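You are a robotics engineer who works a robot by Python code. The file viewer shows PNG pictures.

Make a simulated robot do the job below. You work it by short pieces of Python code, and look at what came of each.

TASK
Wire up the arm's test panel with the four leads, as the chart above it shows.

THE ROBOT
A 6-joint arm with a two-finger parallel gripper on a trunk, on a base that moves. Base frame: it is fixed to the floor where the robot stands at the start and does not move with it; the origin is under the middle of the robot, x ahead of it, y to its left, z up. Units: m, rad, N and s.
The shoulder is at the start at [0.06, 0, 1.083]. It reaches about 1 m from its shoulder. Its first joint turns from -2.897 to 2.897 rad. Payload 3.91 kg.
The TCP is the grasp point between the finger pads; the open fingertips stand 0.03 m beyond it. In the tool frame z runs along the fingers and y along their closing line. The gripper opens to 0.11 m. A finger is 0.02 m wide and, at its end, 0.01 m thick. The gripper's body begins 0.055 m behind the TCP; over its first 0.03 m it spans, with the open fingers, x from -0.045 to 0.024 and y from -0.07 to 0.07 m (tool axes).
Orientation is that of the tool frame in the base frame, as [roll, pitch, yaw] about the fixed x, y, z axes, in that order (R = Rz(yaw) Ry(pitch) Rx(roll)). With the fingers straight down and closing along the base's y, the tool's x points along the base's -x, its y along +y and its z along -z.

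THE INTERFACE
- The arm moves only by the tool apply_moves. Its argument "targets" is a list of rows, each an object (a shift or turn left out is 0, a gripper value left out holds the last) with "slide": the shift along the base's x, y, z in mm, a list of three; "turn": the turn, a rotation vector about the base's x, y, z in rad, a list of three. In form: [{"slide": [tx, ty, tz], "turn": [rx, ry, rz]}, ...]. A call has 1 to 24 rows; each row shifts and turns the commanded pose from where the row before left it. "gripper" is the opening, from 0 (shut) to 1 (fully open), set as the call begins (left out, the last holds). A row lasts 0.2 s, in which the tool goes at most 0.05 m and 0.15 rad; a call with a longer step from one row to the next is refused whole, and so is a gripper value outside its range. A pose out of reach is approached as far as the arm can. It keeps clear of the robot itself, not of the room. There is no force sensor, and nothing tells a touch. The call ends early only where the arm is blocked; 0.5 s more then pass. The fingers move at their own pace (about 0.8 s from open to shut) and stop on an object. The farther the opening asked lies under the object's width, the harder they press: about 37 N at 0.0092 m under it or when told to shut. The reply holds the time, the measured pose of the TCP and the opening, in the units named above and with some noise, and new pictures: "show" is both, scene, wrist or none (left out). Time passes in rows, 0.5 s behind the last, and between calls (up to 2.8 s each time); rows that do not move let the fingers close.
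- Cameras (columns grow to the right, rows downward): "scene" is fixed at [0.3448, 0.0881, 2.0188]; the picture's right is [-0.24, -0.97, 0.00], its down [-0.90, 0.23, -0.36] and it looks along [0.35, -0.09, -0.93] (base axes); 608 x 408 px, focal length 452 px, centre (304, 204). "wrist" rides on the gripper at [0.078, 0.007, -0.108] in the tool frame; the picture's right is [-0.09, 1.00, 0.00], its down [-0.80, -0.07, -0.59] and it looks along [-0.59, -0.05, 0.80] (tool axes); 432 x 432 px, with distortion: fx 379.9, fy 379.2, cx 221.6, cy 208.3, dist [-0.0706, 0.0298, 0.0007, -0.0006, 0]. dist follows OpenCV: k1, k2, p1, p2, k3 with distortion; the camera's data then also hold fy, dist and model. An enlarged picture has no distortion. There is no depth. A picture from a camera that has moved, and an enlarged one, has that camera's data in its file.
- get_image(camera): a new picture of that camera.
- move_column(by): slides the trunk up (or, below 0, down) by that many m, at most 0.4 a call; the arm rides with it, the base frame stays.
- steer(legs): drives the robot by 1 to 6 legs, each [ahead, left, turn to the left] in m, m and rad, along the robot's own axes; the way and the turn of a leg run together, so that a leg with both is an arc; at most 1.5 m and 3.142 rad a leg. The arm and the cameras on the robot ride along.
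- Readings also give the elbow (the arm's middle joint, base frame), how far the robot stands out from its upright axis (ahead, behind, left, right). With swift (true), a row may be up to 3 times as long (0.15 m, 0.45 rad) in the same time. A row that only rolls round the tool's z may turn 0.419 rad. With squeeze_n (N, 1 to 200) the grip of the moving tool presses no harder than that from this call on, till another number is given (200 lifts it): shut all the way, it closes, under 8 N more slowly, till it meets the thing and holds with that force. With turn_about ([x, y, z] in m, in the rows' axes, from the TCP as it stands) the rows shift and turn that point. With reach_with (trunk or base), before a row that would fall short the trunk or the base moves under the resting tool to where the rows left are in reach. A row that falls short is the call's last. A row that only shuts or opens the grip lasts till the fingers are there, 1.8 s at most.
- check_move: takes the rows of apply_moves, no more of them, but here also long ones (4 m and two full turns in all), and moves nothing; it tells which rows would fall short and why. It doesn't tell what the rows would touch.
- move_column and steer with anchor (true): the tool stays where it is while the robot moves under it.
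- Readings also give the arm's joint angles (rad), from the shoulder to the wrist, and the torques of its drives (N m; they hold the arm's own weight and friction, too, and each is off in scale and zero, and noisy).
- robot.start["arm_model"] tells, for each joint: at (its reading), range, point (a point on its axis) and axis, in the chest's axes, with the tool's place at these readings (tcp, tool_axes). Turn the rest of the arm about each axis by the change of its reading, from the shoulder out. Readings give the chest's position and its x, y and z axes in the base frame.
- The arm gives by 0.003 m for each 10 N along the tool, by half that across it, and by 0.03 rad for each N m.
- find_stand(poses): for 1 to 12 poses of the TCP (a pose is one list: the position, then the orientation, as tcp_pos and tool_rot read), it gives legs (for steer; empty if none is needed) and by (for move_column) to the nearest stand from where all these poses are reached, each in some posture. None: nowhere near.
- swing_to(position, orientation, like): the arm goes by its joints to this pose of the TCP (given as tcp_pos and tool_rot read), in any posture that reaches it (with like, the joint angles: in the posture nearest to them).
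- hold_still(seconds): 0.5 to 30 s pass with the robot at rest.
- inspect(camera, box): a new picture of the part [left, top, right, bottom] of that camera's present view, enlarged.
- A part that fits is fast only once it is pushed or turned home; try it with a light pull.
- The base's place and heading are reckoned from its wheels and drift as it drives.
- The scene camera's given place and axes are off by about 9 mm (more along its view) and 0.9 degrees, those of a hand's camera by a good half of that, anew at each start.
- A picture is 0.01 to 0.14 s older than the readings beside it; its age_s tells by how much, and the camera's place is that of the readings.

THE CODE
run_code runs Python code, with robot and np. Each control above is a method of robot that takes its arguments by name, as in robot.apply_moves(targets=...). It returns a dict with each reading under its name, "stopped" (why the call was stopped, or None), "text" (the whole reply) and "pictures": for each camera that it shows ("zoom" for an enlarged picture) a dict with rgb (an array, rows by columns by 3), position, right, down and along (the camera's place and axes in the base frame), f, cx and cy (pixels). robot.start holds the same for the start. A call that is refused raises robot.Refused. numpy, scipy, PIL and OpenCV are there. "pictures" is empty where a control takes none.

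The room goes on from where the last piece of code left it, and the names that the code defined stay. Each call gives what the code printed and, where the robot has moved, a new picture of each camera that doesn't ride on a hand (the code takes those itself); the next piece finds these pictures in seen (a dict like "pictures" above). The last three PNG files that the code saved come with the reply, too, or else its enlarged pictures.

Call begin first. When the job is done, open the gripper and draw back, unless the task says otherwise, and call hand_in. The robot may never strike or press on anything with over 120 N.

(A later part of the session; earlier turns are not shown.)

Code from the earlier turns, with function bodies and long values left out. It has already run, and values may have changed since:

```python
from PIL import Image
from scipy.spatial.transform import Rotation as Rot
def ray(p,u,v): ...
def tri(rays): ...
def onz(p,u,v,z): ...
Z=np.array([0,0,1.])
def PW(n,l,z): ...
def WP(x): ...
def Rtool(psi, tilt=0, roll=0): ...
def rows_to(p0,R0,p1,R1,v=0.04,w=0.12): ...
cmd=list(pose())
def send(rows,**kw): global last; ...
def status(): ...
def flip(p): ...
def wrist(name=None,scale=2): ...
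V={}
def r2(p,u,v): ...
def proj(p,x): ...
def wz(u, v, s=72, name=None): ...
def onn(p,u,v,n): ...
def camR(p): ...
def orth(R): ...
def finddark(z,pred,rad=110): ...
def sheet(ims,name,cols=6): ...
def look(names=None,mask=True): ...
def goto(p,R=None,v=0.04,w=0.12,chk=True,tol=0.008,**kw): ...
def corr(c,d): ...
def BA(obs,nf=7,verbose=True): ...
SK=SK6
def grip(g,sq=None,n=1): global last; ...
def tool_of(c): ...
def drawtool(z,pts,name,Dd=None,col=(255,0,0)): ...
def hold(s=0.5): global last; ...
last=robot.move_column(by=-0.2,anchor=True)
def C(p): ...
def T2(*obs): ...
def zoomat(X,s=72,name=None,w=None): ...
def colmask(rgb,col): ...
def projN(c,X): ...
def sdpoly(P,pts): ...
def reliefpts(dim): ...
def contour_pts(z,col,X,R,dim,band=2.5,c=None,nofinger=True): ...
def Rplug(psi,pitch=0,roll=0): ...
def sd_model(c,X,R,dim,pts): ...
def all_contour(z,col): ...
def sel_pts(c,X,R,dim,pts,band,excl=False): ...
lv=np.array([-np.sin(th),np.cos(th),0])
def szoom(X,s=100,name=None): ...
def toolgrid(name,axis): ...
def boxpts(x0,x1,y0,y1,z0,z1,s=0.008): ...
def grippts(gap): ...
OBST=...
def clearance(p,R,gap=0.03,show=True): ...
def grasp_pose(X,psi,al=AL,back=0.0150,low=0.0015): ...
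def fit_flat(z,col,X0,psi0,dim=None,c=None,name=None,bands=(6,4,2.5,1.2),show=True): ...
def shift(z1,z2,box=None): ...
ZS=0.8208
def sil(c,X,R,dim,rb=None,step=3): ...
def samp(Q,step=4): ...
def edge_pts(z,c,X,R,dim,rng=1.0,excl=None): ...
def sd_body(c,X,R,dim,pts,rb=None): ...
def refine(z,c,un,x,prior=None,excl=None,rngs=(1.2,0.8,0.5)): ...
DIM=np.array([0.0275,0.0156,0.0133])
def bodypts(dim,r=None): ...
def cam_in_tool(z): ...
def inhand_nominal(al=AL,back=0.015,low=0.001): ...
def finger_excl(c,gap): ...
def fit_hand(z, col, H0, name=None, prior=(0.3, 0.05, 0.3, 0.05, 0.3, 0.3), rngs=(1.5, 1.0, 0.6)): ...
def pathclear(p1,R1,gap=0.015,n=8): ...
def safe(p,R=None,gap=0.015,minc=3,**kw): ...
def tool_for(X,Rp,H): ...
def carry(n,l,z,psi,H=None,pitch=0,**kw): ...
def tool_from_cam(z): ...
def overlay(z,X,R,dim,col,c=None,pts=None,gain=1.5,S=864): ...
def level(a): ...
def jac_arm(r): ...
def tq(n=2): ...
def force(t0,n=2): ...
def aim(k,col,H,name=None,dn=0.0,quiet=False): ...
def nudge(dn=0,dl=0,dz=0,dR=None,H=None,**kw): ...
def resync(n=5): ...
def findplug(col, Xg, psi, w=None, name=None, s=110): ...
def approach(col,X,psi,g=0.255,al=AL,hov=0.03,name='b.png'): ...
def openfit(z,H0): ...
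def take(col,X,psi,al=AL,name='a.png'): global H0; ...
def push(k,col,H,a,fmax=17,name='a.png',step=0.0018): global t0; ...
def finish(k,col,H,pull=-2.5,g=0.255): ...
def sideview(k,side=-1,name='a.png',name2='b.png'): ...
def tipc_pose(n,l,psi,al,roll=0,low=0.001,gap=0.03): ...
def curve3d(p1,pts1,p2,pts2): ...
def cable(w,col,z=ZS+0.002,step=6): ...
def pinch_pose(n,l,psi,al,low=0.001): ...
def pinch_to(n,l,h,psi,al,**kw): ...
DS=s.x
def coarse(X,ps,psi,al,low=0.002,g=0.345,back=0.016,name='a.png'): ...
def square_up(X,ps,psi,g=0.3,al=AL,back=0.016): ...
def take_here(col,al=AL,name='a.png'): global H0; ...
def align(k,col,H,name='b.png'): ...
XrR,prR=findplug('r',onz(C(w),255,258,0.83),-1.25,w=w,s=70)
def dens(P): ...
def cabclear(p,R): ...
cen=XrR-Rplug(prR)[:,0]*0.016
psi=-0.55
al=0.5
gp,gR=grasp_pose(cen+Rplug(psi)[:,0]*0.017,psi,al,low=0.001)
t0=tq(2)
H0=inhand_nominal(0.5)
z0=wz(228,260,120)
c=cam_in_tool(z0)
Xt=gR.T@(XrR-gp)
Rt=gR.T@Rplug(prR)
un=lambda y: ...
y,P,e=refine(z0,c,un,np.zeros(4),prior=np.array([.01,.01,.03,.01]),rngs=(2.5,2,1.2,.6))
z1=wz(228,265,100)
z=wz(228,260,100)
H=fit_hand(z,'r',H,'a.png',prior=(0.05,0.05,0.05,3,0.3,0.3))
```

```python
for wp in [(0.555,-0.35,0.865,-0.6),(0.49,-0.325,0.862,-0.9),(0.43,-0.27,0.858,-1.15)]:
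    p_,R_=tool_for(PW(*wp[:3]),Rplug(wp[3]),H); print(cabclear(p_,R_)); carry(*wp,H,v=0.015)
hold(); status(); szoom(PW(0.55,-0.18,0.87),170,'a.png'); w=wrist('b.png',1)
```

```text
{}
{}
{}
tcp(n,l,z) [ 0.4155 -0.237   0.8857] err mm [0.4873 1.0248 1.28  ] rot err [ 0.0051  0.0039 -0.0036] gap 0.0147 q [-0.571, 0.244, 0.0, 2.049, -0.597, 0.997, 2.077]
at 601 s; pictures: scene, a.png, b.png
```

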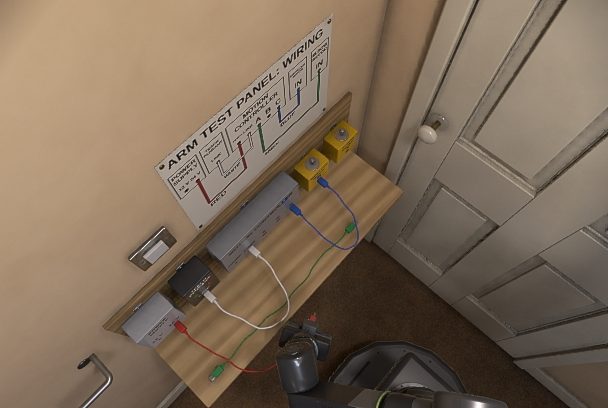

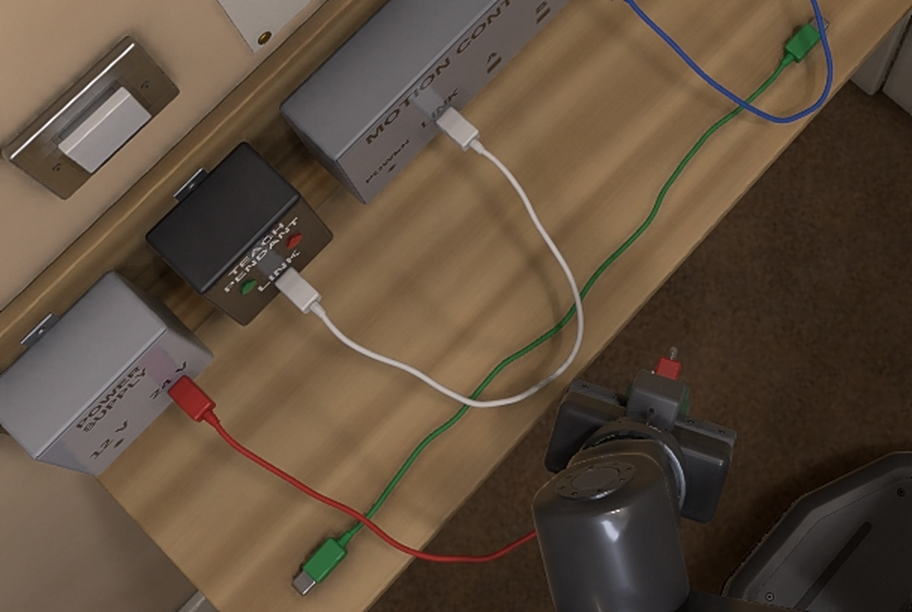

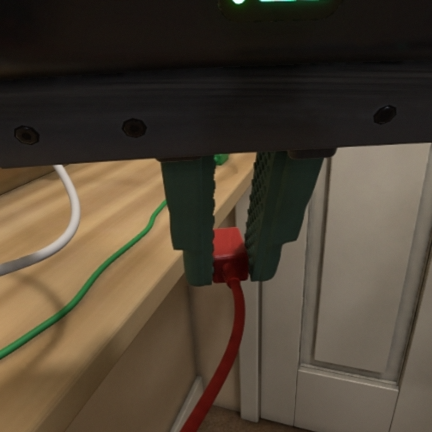

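```python
s=WP(SK['POWER']); DN=-0.001
for wp in [(0.44,-0.255,0.99,-1.05),(0.53,-0.24,0.99,-0.55),(0.60,-0.229,0.96,-0.1),(0.618,s[1],s[2],0)]:
    p_,R_=tool_for(PW(*wp[:3]),Rplug(wp[3]),H); print(cabclear(p_,R_)); carry(*wp,H,v=0.018)
hold(); status()
w=wrist('a.png'); fit_hand(wz(228,260,100),'r',H,prior=(1,0.05,0.3,0.3,0.3,0.3))
a=align('POWER','r',H)
```

```text
{}
{}
{}
{}
tcp(n,l,z) [ 0.5817 -0.2266  0.973 ] err mm [-0.9759  1.6077  1.0246] rot err [ 0.0014 -0.0027 -0.0048] gap 0.0147 q [-0.276, 0.297, 0.0, 1.616, -0.169, 0.744, 0.361]
hand shift mm [-0.    0.   -0.16] pitch(down+),yaw,roll [0.005 0.002 0.004] res 0.035 90
POWER tip gap 22.1 (cmd 20.8); hole dl -1.70 dz -1.65; score 2.02; ypr [-0.005 -0.004  0.001]
   smoothed gap 22.1 off [-1.7  -1.65]
POWER tip gap 13.2 (cmd 11.7); hole dl -0.40 dz 0.35; score 1.95; ypr [ 0.003  0.007 -0.001]
   smoothed gap 13.1 off [-0.39  0.39]
POWER tip gap 9.9 (cmd 7.6); hole dl 0.15 dz -0.55; score 1.77; ypr [ 0.003  0.007 -0.001]
   smoothed gap 9.3 off [ 0.2  -0.29]
POWER tip gap 5.0 (cmd 3.3); hole dl 0.55 dz 0.25; score 1.39; ypr [ 0.002  0.008 -0.001]
   smoothed gap 5.0 off [0.55 0.24]
at 611 s; pictures: scene, a.png, b.png
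```

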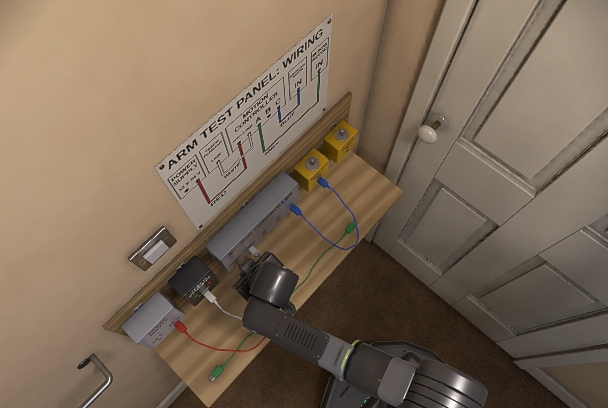

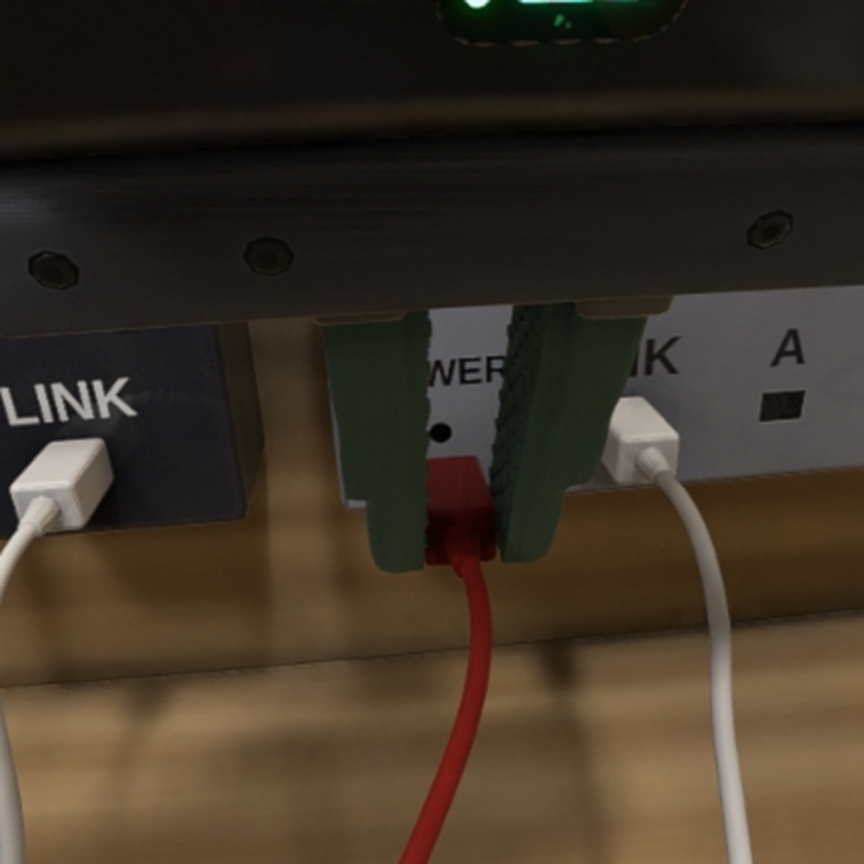

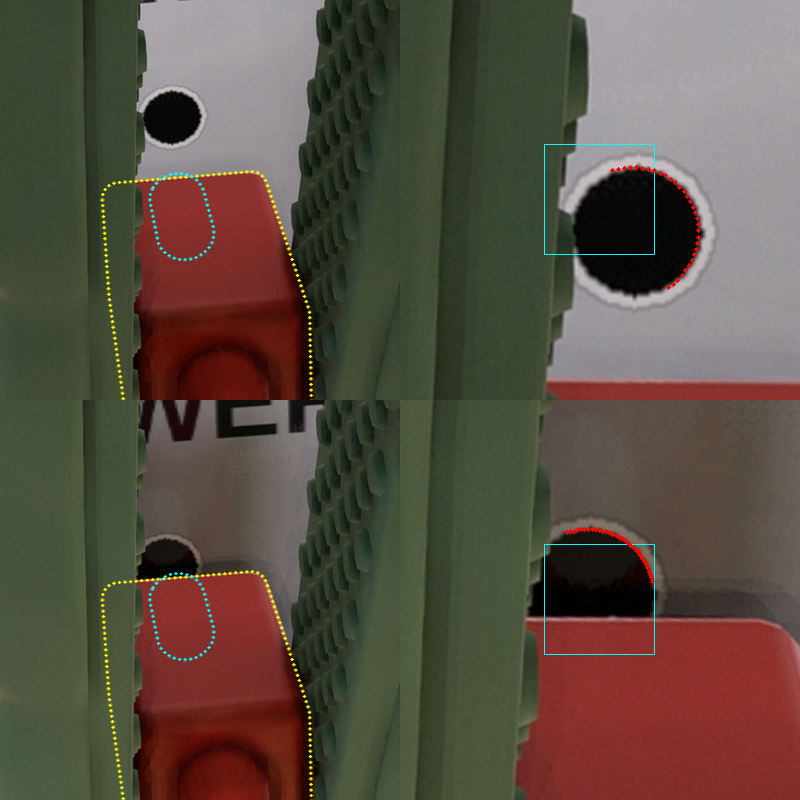

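```python
a=push('POWER','r',H,a,fmax=15)
```

```text
gap 1.4 cmd -0.7 [-0.1  0.1  0.1] [-1.  -0.2]
gap -1.1 cmd -2.5 [ 0.7  2.2 -1.4] [-0.1  0.2]
gap -1.6 cmd -4.3 [ 2.8  0.7 -1.2] [-0.1 -0.3]
gap -3.7 cmd -6.1 [ 3.1  0.6 -0.8] [3.  1.8]
gap -3.7 cmd -7.9 [ 5.2  0.3 -1.1] [3.  1.8]
gap -4.6 cmd -9.7 [ 7.4  1.4 -2.5] 
gap -5.4 cmd -11.5 [ 9.7  0.5 -0.8] 
gap -7.9 cmd -13.3 [ 8.3  1.5 -0.6] 
gap -10.6 cmd -15.1 [ 8.1  1.9 -0.6] 
gap -10.1 cmd -16.9 [13.5 -0.2 -0.4] 
gap -10.6 cmd -18.7 [17.1 -0.8 -0.9]
at 634 s; pictures: scene, a.png
```

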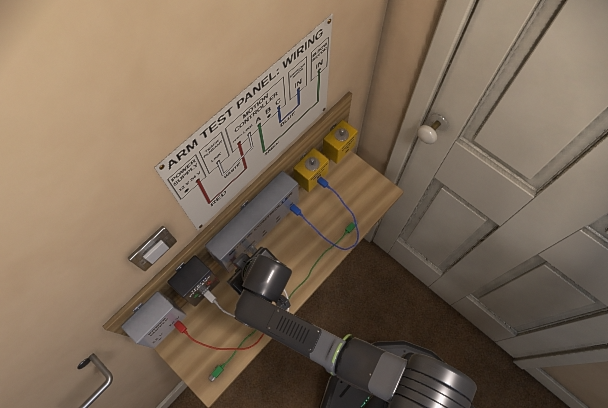

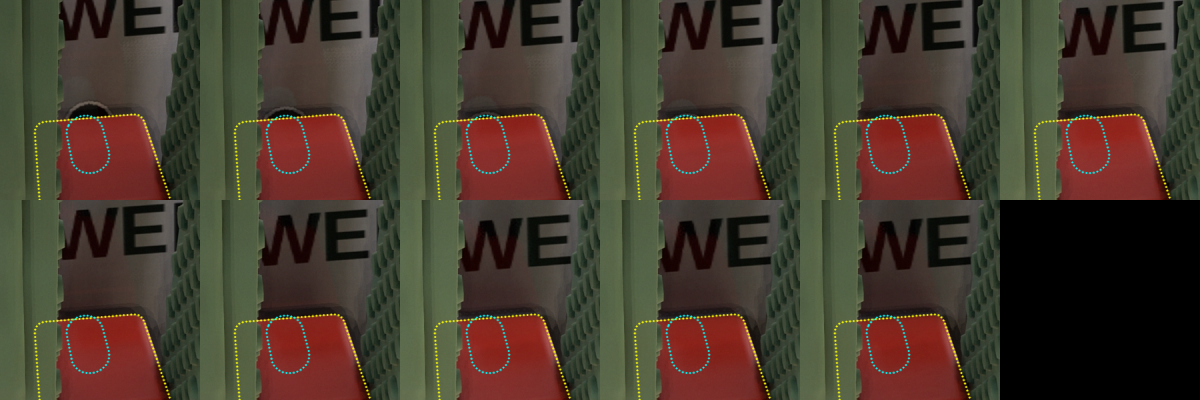

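```python
finish('POWER','r',H,pull=-2.0)
w=sideview('POWER',name=None)
safe(PW(0.48,-0.30,1.10),Rtool(0,0.2),gap=0.11)
safe(PW(0.46,-0.50,1.10),Rtool(-1.4,0.75),gap=0.11); hold(); status(); V['k1']=wrist('a.png')
p=robot.inspect(camera='scene',box=[380,95,480,162])['pictures']['zoom']; V['ks']=p; Image.fromarray(p['rgb']).save('c.png')
```

```text
pull test [ 2.9 -0.8  1.3] (-1, -1, 0.991)
pull test [-0.3 -1.3  2.2] (-1, -2, 0.99)
pull test [-3.9 -1.   2. ] (-1, -2, 0.993)
re-press [12.5 -2.6  1.3] (-1, 0, 0.994)
eased [ 2.9 -1.1  2.1]
tcp(n,l,z) [ 0.4588 -0.4998  1.1005] err mm [-1.2463  0.1851  0.5   ] rot err [ 0.005  -0.0009 -0.0028] gap 0.1098 q [0.105, 0.147, 0.0, 1.592, -0.756, 1.25, 1.477]
at 657 s; pictures: scene, b.png, a.png, c.png
```

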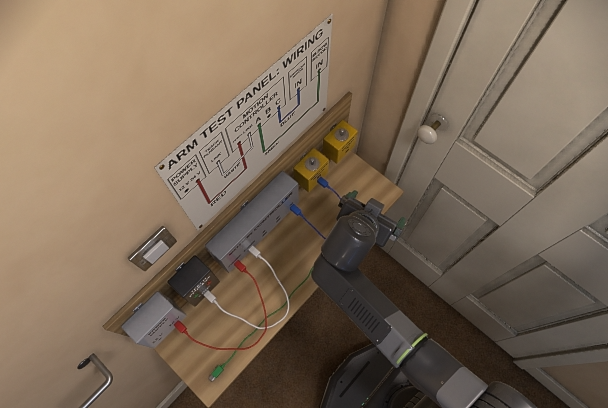

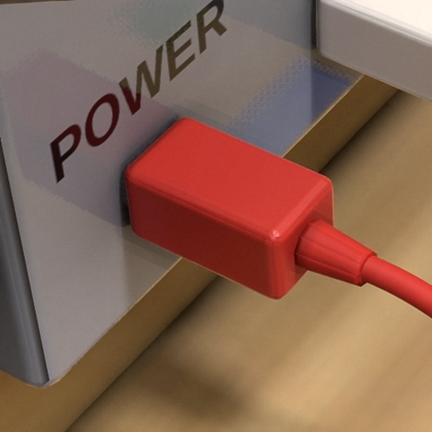

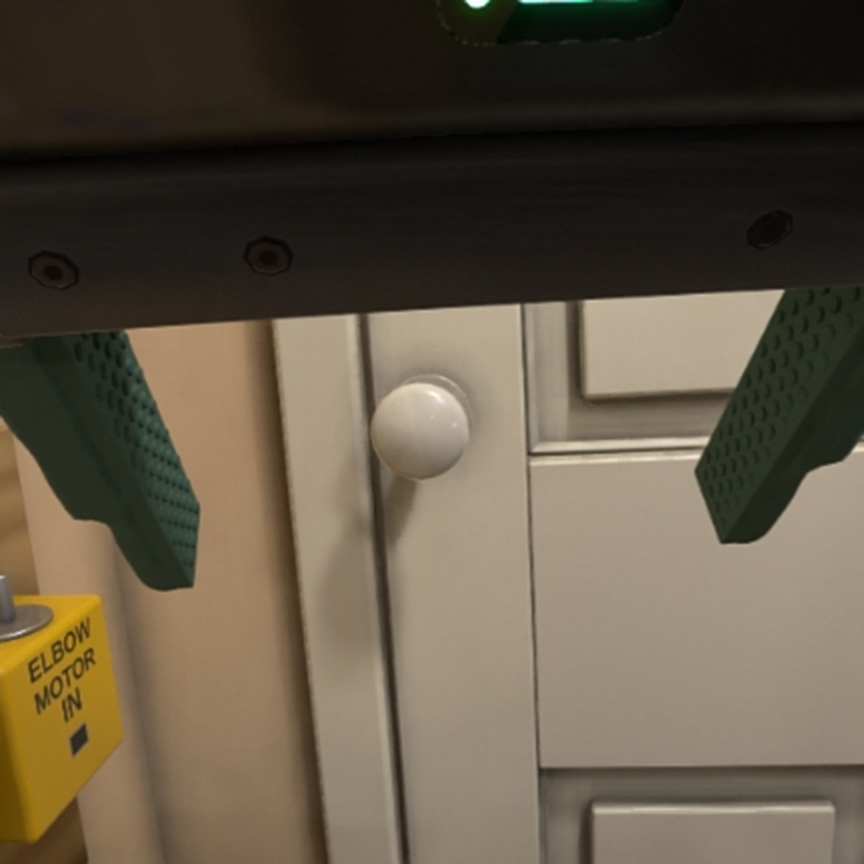

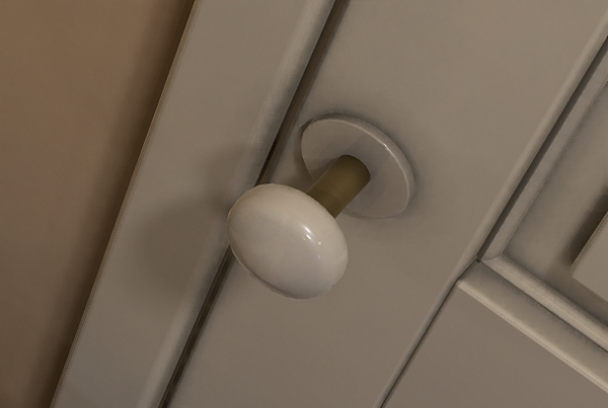

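```python
x,e=tri([r2(C(V['k1']),420,430),ray(corr(V['ks'],DS),287,241)]); kn=WP(x); print('knob',kn,e, 'radius',49/2/380*np.linalg.norm(x-V['k1']['position']))
x,e=tri([r2(C(V['k1']),428,413),ray(corr(V['ks'],DS),358,166)]); print('rose',WP(x),e)
OBST['knob']=((kn[0]-.03,kn[0]+.03),(-0.9,kn[1]+0.02),(kn[2]-.03,kn[2]+.03)); OBST['door']=((-1,0.8),(-1.2,kn[1]-0.035),(0,2))
for al in (0.25,0.35,0.5):
    Hh=inhand_nominal(al)
    for n in (0.615,0.652): print(al,n,clearance(*tool_for(PW(n,-0.649,0.943),Rplug(0),Hh),0.03,False))
XgR=PW(0.517,-0.537,ZS+0.0067)
for al in (0.2,0.3,0.4,0.5):
    for psi in (-1.57,-1.2,-0.9,-2.0):
        cen=XgR-Rplug(-1.57)[:,0]*0.016; gp,gR=grasp_pose(cen+Rplug(psi)[:,0]*0.016,psi,al); print(al,psi,cabclear(gp,gR))
```

```text
knob [ 0.498  -0.7635  1.0598] [0.0002785401844523214, 0.00027854018445222603] radius 0.02592439292286575
rose [ 0.4976 -0.8104  1.062 ] [9.270879114165401e-05, 9.270879114154174e-05]
0.25 0.615 {}
0.25 0.652 {'fing/el': 1.3, 'body/sh': 18.6, 'body/el': 10.7}
0.35 0.615 {}
0.35 0.652 {'fing/el': 1.6, 'body/el': 14.7}
0.5 0.615 {}
0.5 0.652 {'fing/el': 2.2}
0.2 -1.57 {'b/body': 4, 'b/front': -1, 'b/fing': -7}
0.2 -1.2 {'b/body': 8, 'b/front': -2, 'b/fing': -10}
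0.2 -0.9 {'b/body': 9, 'b/front': 2, 'b/fing': -10}
0.2 -2.0 {'b/body': -13, 'b/front': 5, 'b/cam': -2, 'b/fing': 2}
0.3 -1.57 {'b/body': 12, 'b/front': 3, 'b/cam': 14, 'b/fing': -4}
0.3 -1.2 {'b/front': 6, 'b/fing': -9}
0.3 -0.9 {'b/body': 11, 'b/front': 10, 'b/fing': -9}
0.3 -2.0 {'b/body': -5, 'b/front': 1, 'b/cam': -8, 'b/fing': 4}
0.4 -1.57 {'b/front': 7, 'b/fing': -2}
0.4 -1.2 {'b/body': 7, 'b/fing': -9}
0.4 -0.9 {'b/body': 3, 'b/fing': -9}
0.4 -2.0 {'b/body': 3, 'b/front': 4, 'b/cam': 4, 'b/fing': 7}
0.5 -1.57 {'b/body': 6, 'b/front': 15, 'b/fing': -1}
0.5 -1.2 {'b/body': -2, 'b/fing': -9}
0.5 -0.9 {'b/body': -2, 'b/fing': -9}
0.5 -2.0 {'b/body': 3, 'b/front': 7, 'b/fing': 10}
at 657 s; pictures: none, as the robot has not moved
```

```python
tp_,tR_=tipc_pose(0.517,-0.550,-np.pi/2,-0.1,low=0.002); print(cabclear(tp_,tR_),clearance(tp_,tR_,0.03,False))
print(clearance(tp_-lv*0.085,tR_,0.03,False))
safe(PW(0.51,-0.58,1.02),tR_,gap=0.11,gripper=0.27)
safe(tp_+PW(0,-0.025,0.03),gap=0.03,v=0.025); hold(); status(); w=wrist('a.png')
XgR,pgR=findplug('g',XgR+lv*0.014,-np.pi/2,w=w,s=110,name='b.png')
```

```text
{'b/body': -1, 'b/fing': 14} {'fing/shelf': 1.5}
{'fing/shelf': 1.5}
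tcp(n,l,z) [ 0.5176 -0.5761  0.8842] err mm [0.5514 1.8782 0.5515] rot err [ 0.0061  0.0035 -0.0069] gap 0.0299 q [0.504, 0.651, 0.0, 1.241, 0.096, 1.3, 1.028]
plug g [ 517.3 -538.4] psi -1.576 res 0.041 180
at 661 s; pictures: scene, a.png, b.png
```

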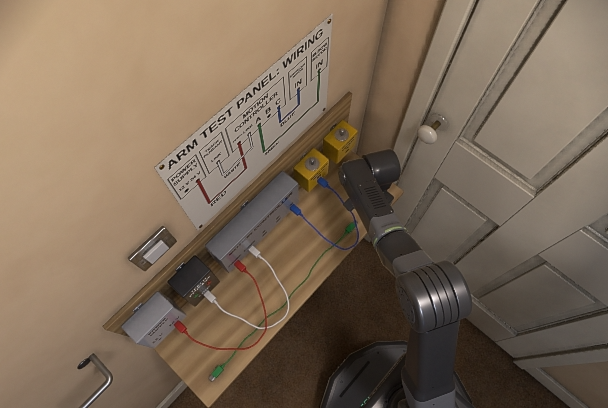

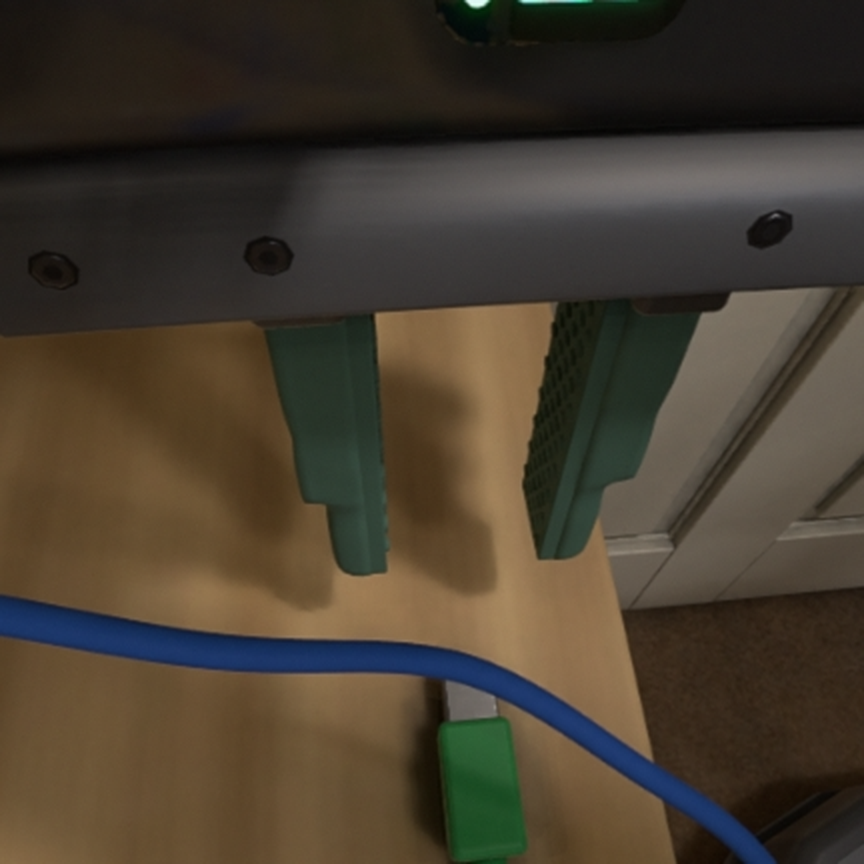

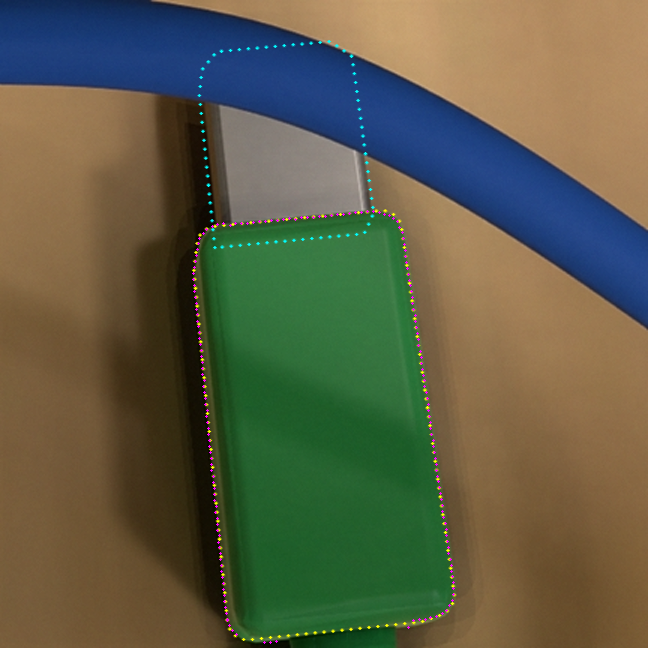

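```python
tp_,tR_=tipc_pose(0.5173,-0.5505,-np.pi/2,-0.1,low=0.002)
safe(tp_+PW(0,-0.025,0.003),gap=0.03,v=0.01); safe(tp_,gap=0.03,v=0.008); hold()
print(grip(0,7)); print(grip(0,14)); z1=wz(228,290,160)
safe(tp_+PW(0,-0.005,0.003),v=0.005); safe(tp_+PW(0.004,-0.09,0.003),v=0.012); safe(tp_+PW(0.004,-0.09,0.0003),v=0.005); hold(); print(last['finger_gap']); z2=wz(228,290,160)
grip(0.25,200); hold()
safe(cmd[0]+Z*0.06,gap=0.03,v=0.02)
safe(PW(0.525,-0.625,0.97),Rtool(-np.pi/2,0.2),gap=0.03); hold(); w=wrist('b.png')
sheet([z1['rgb'],z2['rgb']],'a.png',2)
```

```text
0.0108
0.0108
0.0108
at 674 s; pictures: scene, b.png, a.png
```

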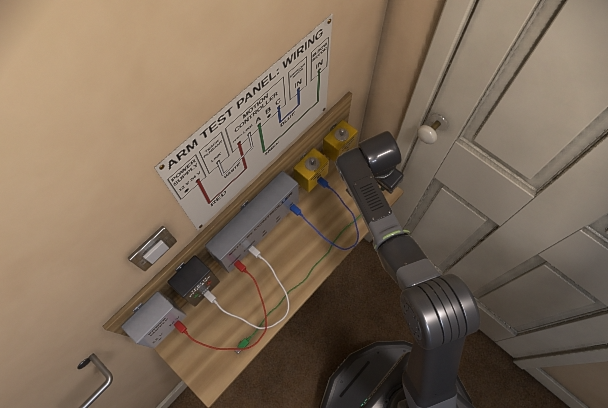

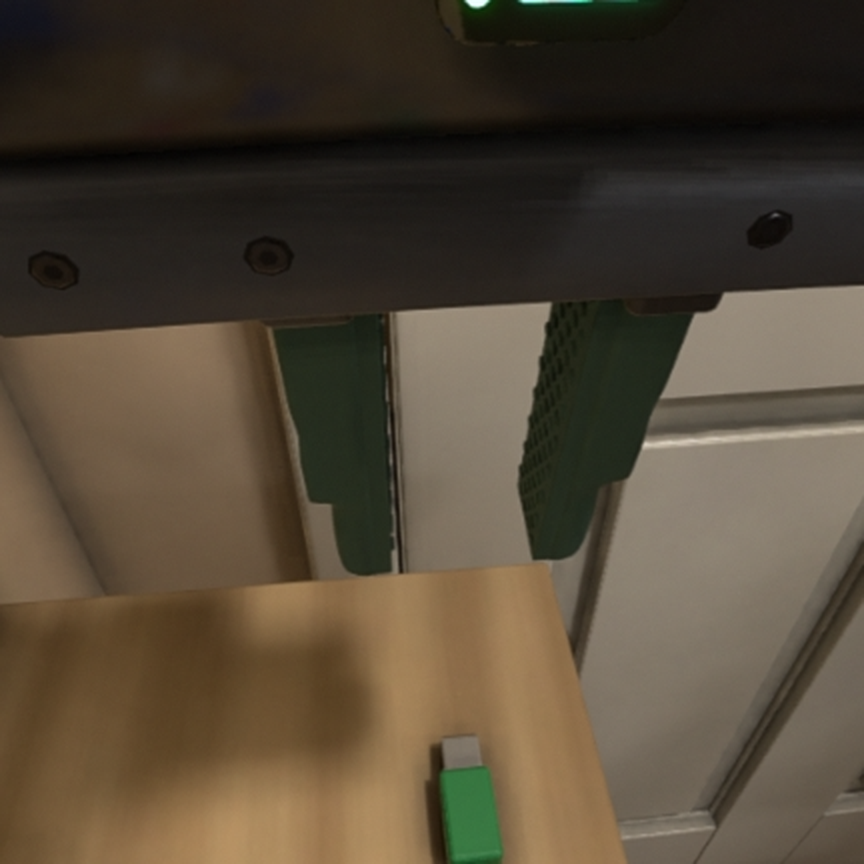

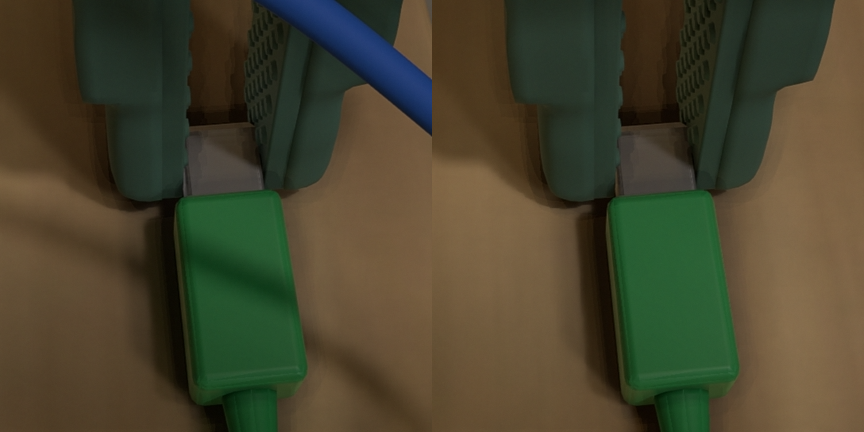

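```python
XgR,pgR=findplug('g',onz(C(w),235,405,0.83),-np.pi/2,w=w,s=70)
for al in (0.3,0.35,0.4): print(al,cabclear(*grasp_pose(XgR,pgR,al)))
Xh,psih=approach('g',XgR,pgR,al=0.35)
```

```text
plug g [ 522.4 -628.6] psi -1.566 res 0.095 181
0.3 {}
0.35 {'b/body': 12}
0.4 {'b/body': 6}
clear mm {'fing/shelf': 0.5}
hover fit [ 521.3 -626.8] -1.571 0.052 118
at 676 s; pictures: scene, b.png, c.png
```

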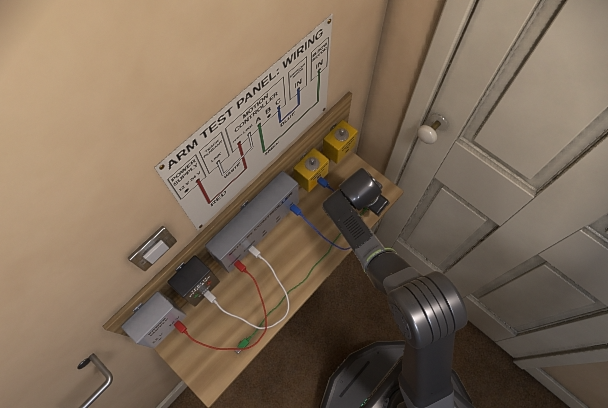

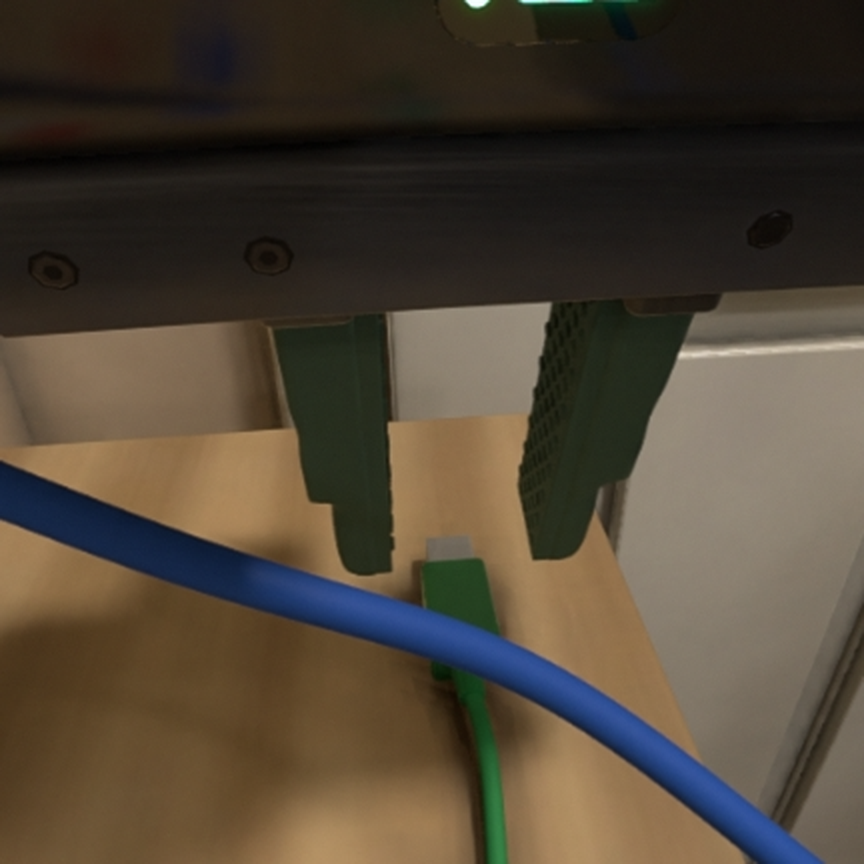

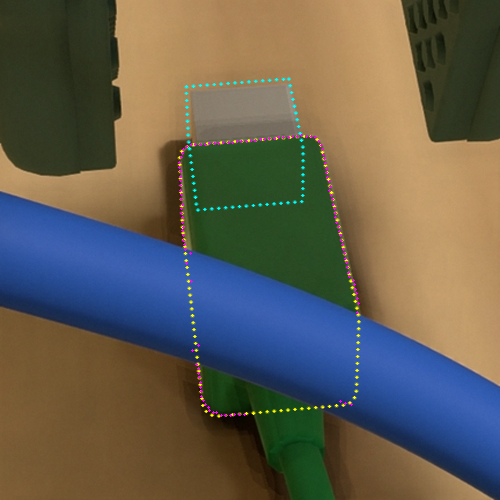

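```python
H=take('g',(Xh+XgR)/2,psih,al=0.35); print(H0[1].T@(H[0]-H0[0])*1000)
```

```text
touch force [-0.1  0.1  0.7]
open fit [-0.83 -0.08 -0.95] [0.    0.01  0.009] 0.052 185
gap 0.0154 0.0148
hand shift mm [ 0.02 -0.02 -0.15] pitch(down+),yaw,roll [ 0.     0.004 -0.007] res 0.082 91
[-0.8157  0.2772 -1.0988]
at 684 s; pictures: scene, a.png
```

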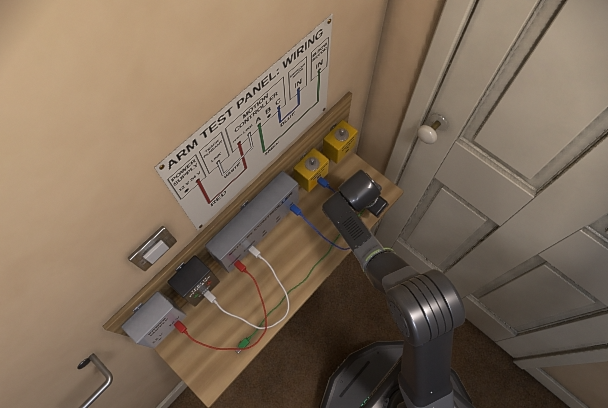

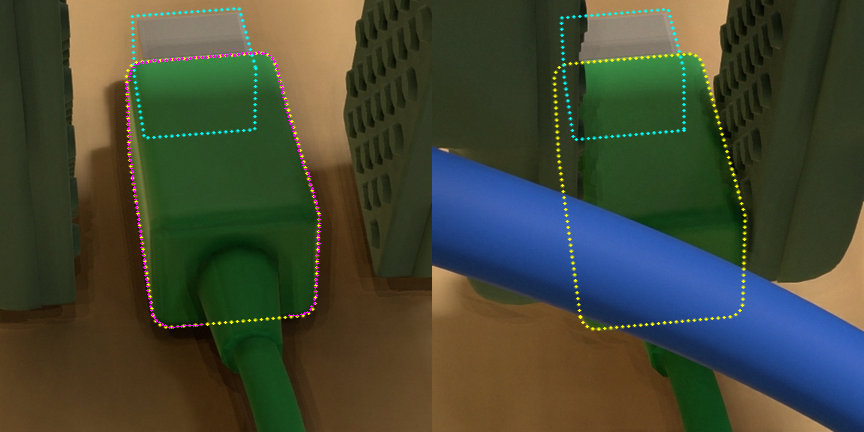

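```python
s=WP(SK['EL']); DN=-0.0015
for wp in [(0.545,-0.665,0.875,-1.3),(0.585,-0.67,0.92,-0.6),(0.613,s[1],s[2],0)]:
    p_,R_=tool_for(PW(*wp[:3]),Rplug(wp[3]),H); print(cabclear(p_,R_),pathclear(p_,R_)); carry(*wp,H,v=0.018,minc=8)
hold(); status()
w=wrist('a.png'); fit_hand(wz(228,265,100),'g',H,prior=(1,0.05,0.3,0.3,0.3,0.3))
a=align('EL','g',H)
```

```text
{} {}
{} {}
{} {}
tcp(n,l,z) [ 0.5883 -0.6494  0.9697] err mm [-0.2319  0.1878 -0.3984] rot err [ 0.0033  0.0058 -0.0013] gap 0.0148 q [0.585, 0.661, 0.0, 0.984, 0.215, 1.218, -0.637]
hand shift mm [ 0.   -0.17  0.2 ] pitch(down+),yaw,roll [-0.014 -0.002  0.009] res 0.08 112
EL tip gap 22.4 (cmd 21.3); hole dl 0.20 dz -0.05; score 1.04; ypr [-0.002  0.004  0.006]
   smoothed gap 22.4 off [ 0.2  -0.05]
EL tip gap 12.9 (cmd 11.9); hole dl 0.40 dz 0.25; score 1.29; ypr [-0.002 -0.002  0.001]
   smoothed gap 13.0 off [0.4  0.24]
EL tip gap 9.8 (cmd 8.0); hole dl -0.55 dz -0.55; score 1.29; ypr [-0.005 -0.002  0.   ]
   smoothed gap 9.3 off [-0.5 -0.3]
EL tip gap 3.3 (cmd 3.7); hole dl 0.15 dz 0.00; score 1.23; ypr [-0.003 -0.001  0.002]
   smoothed gap 4.6 off [ 0.04 -0.58]
at 693 s; pictures: scene, a.png, b.png
```

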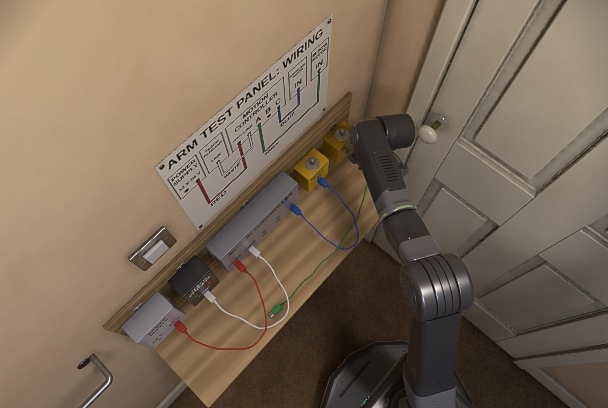

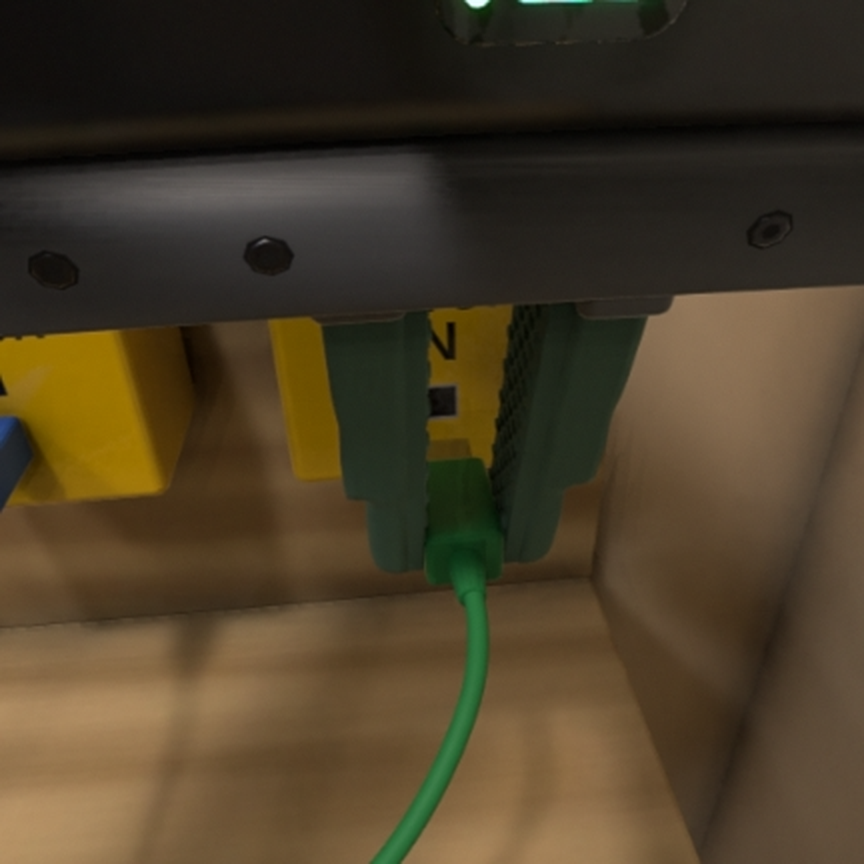

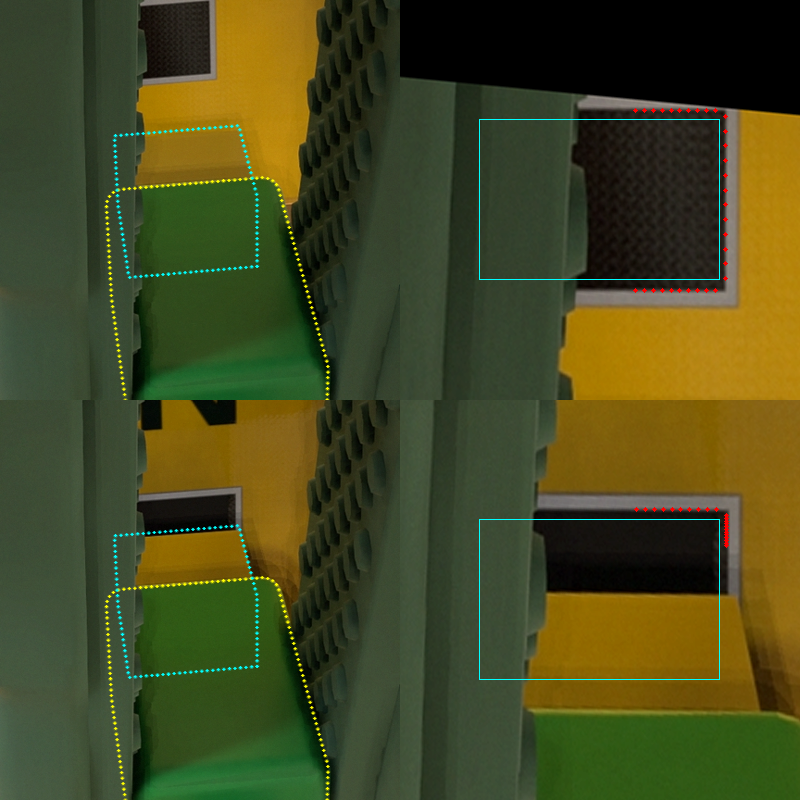

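```python
a['off'][1]=-0.0004; a=push('EL','g',H,a,fmax=15)
```

```text
gap -0.4 cmd 0.1 [-0.1  0.1  0.1] [-0.7  0.4]
gap -0.6 cmd -1.7 [ 0.5  0.7 -2.1] [-0.2 -1.1]
gap -2.3 cmd -3.5 [ 2.4  0.9 -0.8] [-0.4 -0.6]
gap -2.3 cmd -5.3 [ 3.6  1.  -0.1] [-0.5 -1.4]
gap -5.6 cmd -7.1 [ 2.7 -0.1 -0.9] 
gap -5.7 cmd -8.9 [ 5.2  0.7 -0.7] 
gap -6.2 cmd -10.7 [ 7.1 -0.9 -0.9] 
gap -6.6 cmd -12.5 [10.  -1.6 -0.3] 
gap -7.3 cmd -14.3 [11.7 -0.9 -0.5] 
gap -11.4 cmd -16.1 [ 8.2 -0.9 -0.4] 
gap -10.9 cmd -17.9 [11.9 -1.1 -0.3] 
gap -11.4 cmd -19.7 [14.6 -1.3  0.1] 
gap -12.3 cmd -21.5 [17.8 -1.9  0.6]
at 721 s; pictures: scene, a.png
```

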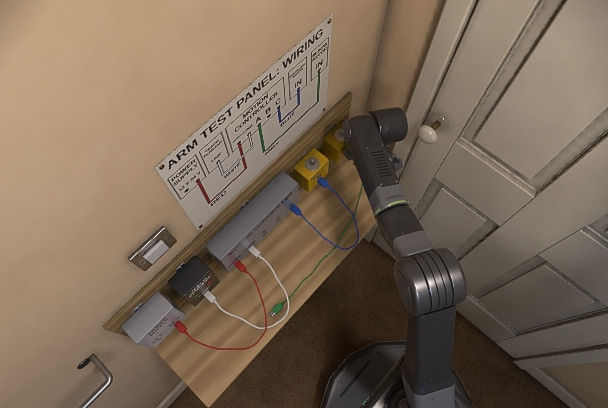

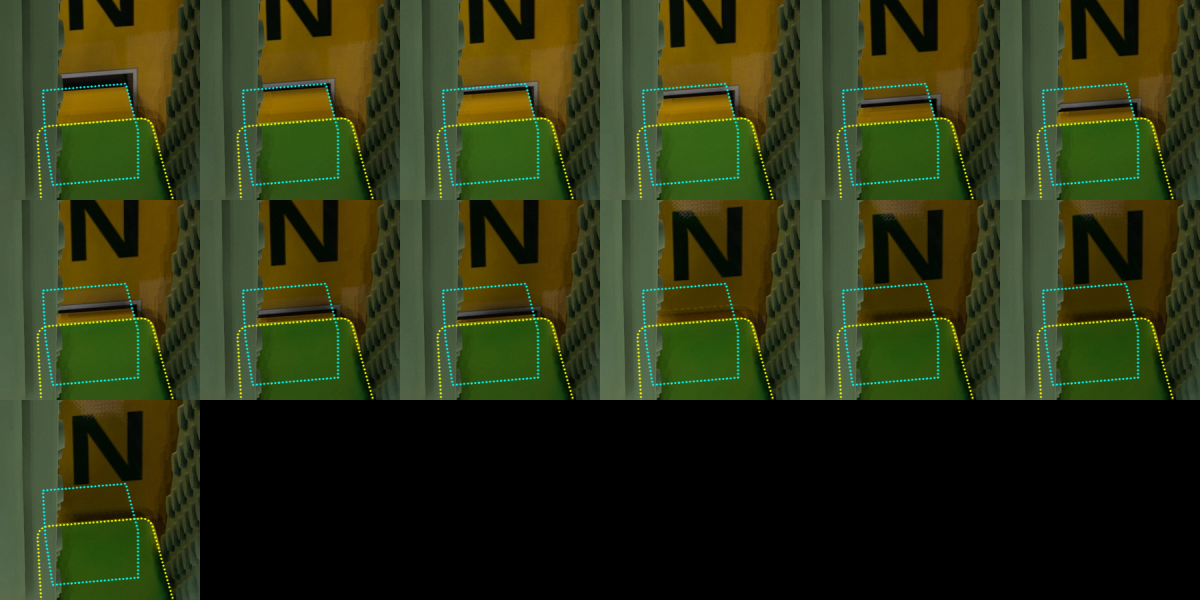

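```python
finish('EL','g',H,pull=-2.0)
w=sideview('EL',name=None)
safe(PW(0.48,-0.42,1.06),Rtool(0,0.1),gap=0.11)
safe(PW(0.45,-0.31,1.02),Rtool(0,0.05),gap=0.11); resync(4); w=wrist('a.png'); V['z1']=w
```

```text
pull test [ 6.   0.  -1.5] (0, -3, 0.973)
pull test [ 2.7  0.8 -2.4] (1, -4, 0.966)
pull test [-1.5  2.3 -0.4] (1, -4, 0.962)
pull test [-3.3  1.5 -0.5] (1, -5, 0.957)
re-press [12.3 -0.8 -0.9] (1, -2, 0.984)
eased [ 2.5  0.9 -1.7]
resync [-1.6615  0.8044  1.4741] [-0.0007  0.0017 -0.0035]
at 747 s; pictures: scene, b.png, a.png
```

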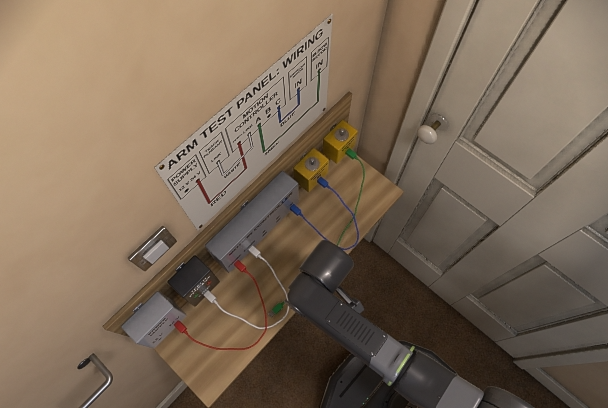

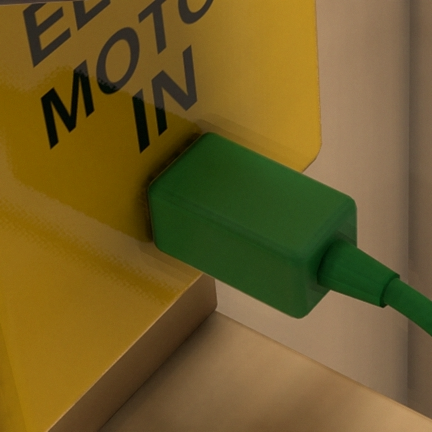

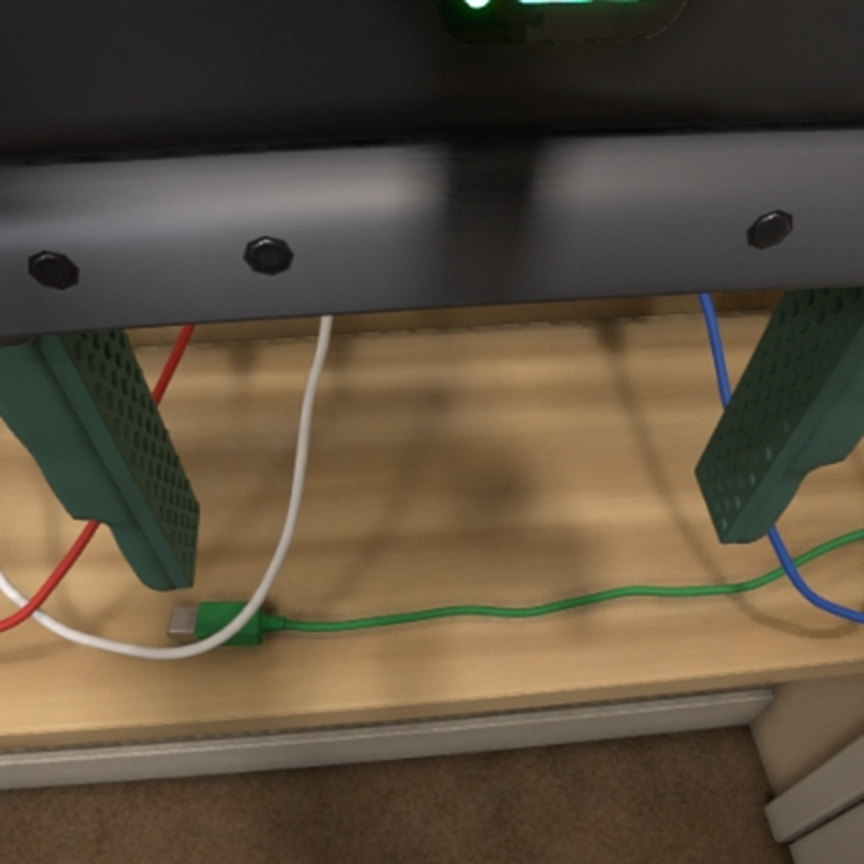

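```python
print(np.round(cable(w,'g',step=14),3).tolist())
XgL,pgL=findplug('g',onz(C(w),114,311,0.83),np.pi/2,w=w,s=70)
for n,l,psi,al in [(0.511,-0.30,1.62,0.2),(0.511,-0.305,1.62,0.25),(0.511,-0.35,1.3,0.25),(0.512,-0.365,0.8,0.25),(0.505,-0.37,0.8,0.4),(0.50,-0.37,0.7,0.5)]:
    print(n,l,psi,al,cabclear(*pinch_pose(n,l,psi,al)))
```

```text
[[0.52, -0.237], [0.517, -0.249], [0.515, -0.261], [0.515, -0.274], [0.515, -0.286], [0.516, -0.299], [0.517, -0.311], [0.517, -0.324], [0.516, -0.336], [0.514, -0.348], [0.514, -0.361], [0.516, -0.374], [0.517, -0.387], [0.519, -0.401], [0.518, -0.414], [0.516, -0.426], [0.515, -0.439], [0.515, -0.453], [0.518, -0.467], [0.531, -0.5], [0.536, -0.517]]
plug g [ 527.  -202.8] psi 1.184 res 0.271 46
0.511 -0.3 1.62 0.2 {'w/body': 6, 'w/front': -1}
0.511 -0.305 1.62 0.25 {'w/front': 3, 'b/cam': 14}
0.511 -0.35 1.3 0.25 {}
0.512 -0.365 0.8 0.25 {'b/body': -1}
0.505 -0.37 0.8 0.4 {'b/body': -3}
0.5 -0.37 0.7 0.5 {'b/body': 4}
at 747 s; pictures: 1676_zoom.png
```

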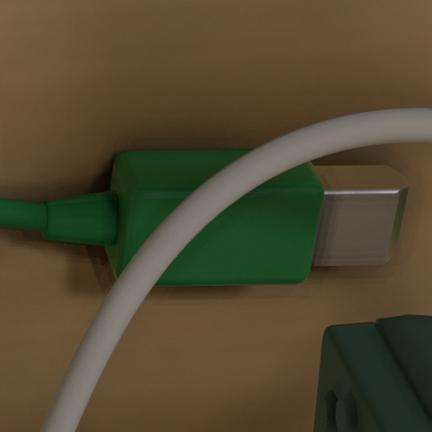

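```python
pp,pR=pinch_pose(0.5165,-0.307,1.6,0.25,low=0.0008)
safe(PW(0.50,-0.33,1.02),pR,gap=0.11,gripper=0.2)
safe(pp+PW(0,-0.015,0.05),gap=0.022,v=0.025); safe(pp+Z*0.006,gap=0.022,v=0.012); t0=tq(2)
goto(pp,v=0.005); F=force(t0,2); print(F)
if F[2]>-0.8: goto(pp-Z*0.0012); print(force(t0,2))
z1=wz(228,280,130)
print(grip(0.07,10)); print(grip(0,15)); hold(); z2=wz(228,280,130); sheet([z1['rgb'],z2['rgb']],'a.png',2)
```

```text
[0.1 0.2 0.2]
[ 0.1  1.2 -1.5]
0.0104
0.0026
at 759 s; pictures: scene, a.png
```

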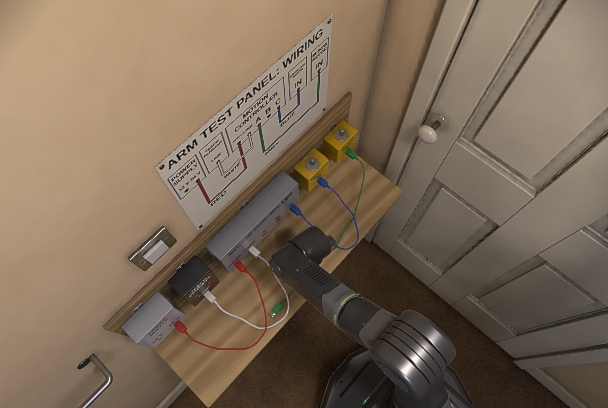

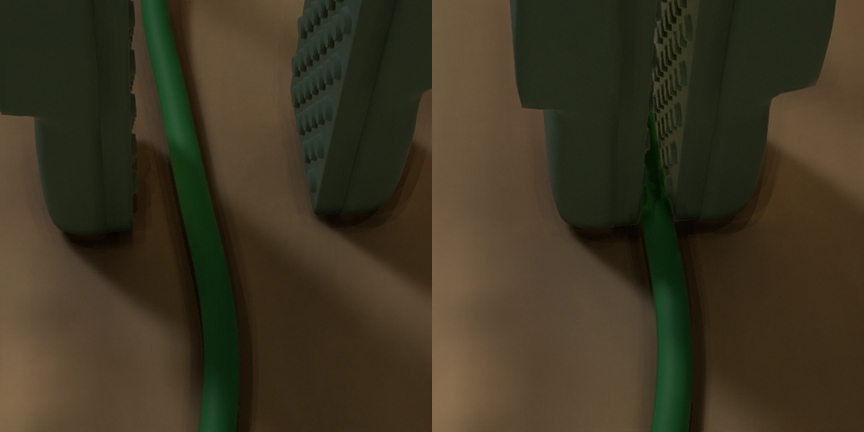

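```python
for wp in [(0.5165,-0.309,0.005,1.6,0.25),(0.52,-0.365,0.008,1.35,0.25),(0.518,-0.375,0.012,0.8,0.25)]:
    print(cabclear(*pinch_pose(wp[0],wp[1],wp[3],wp[4],wp[2]))); pinch_to(*wp,v=0.01,w=0.06)
hold(); print(last['finger_gap']); w=wrist('a.png'); szoom(PW(0.55,-0.42,0.85),170,'b.png')
```

```text
{'w/front': 6}
{'b/body': 8}
{'b/body': -1}
0.0032
at 764 s; pictures: scene, a.png, b.png
```

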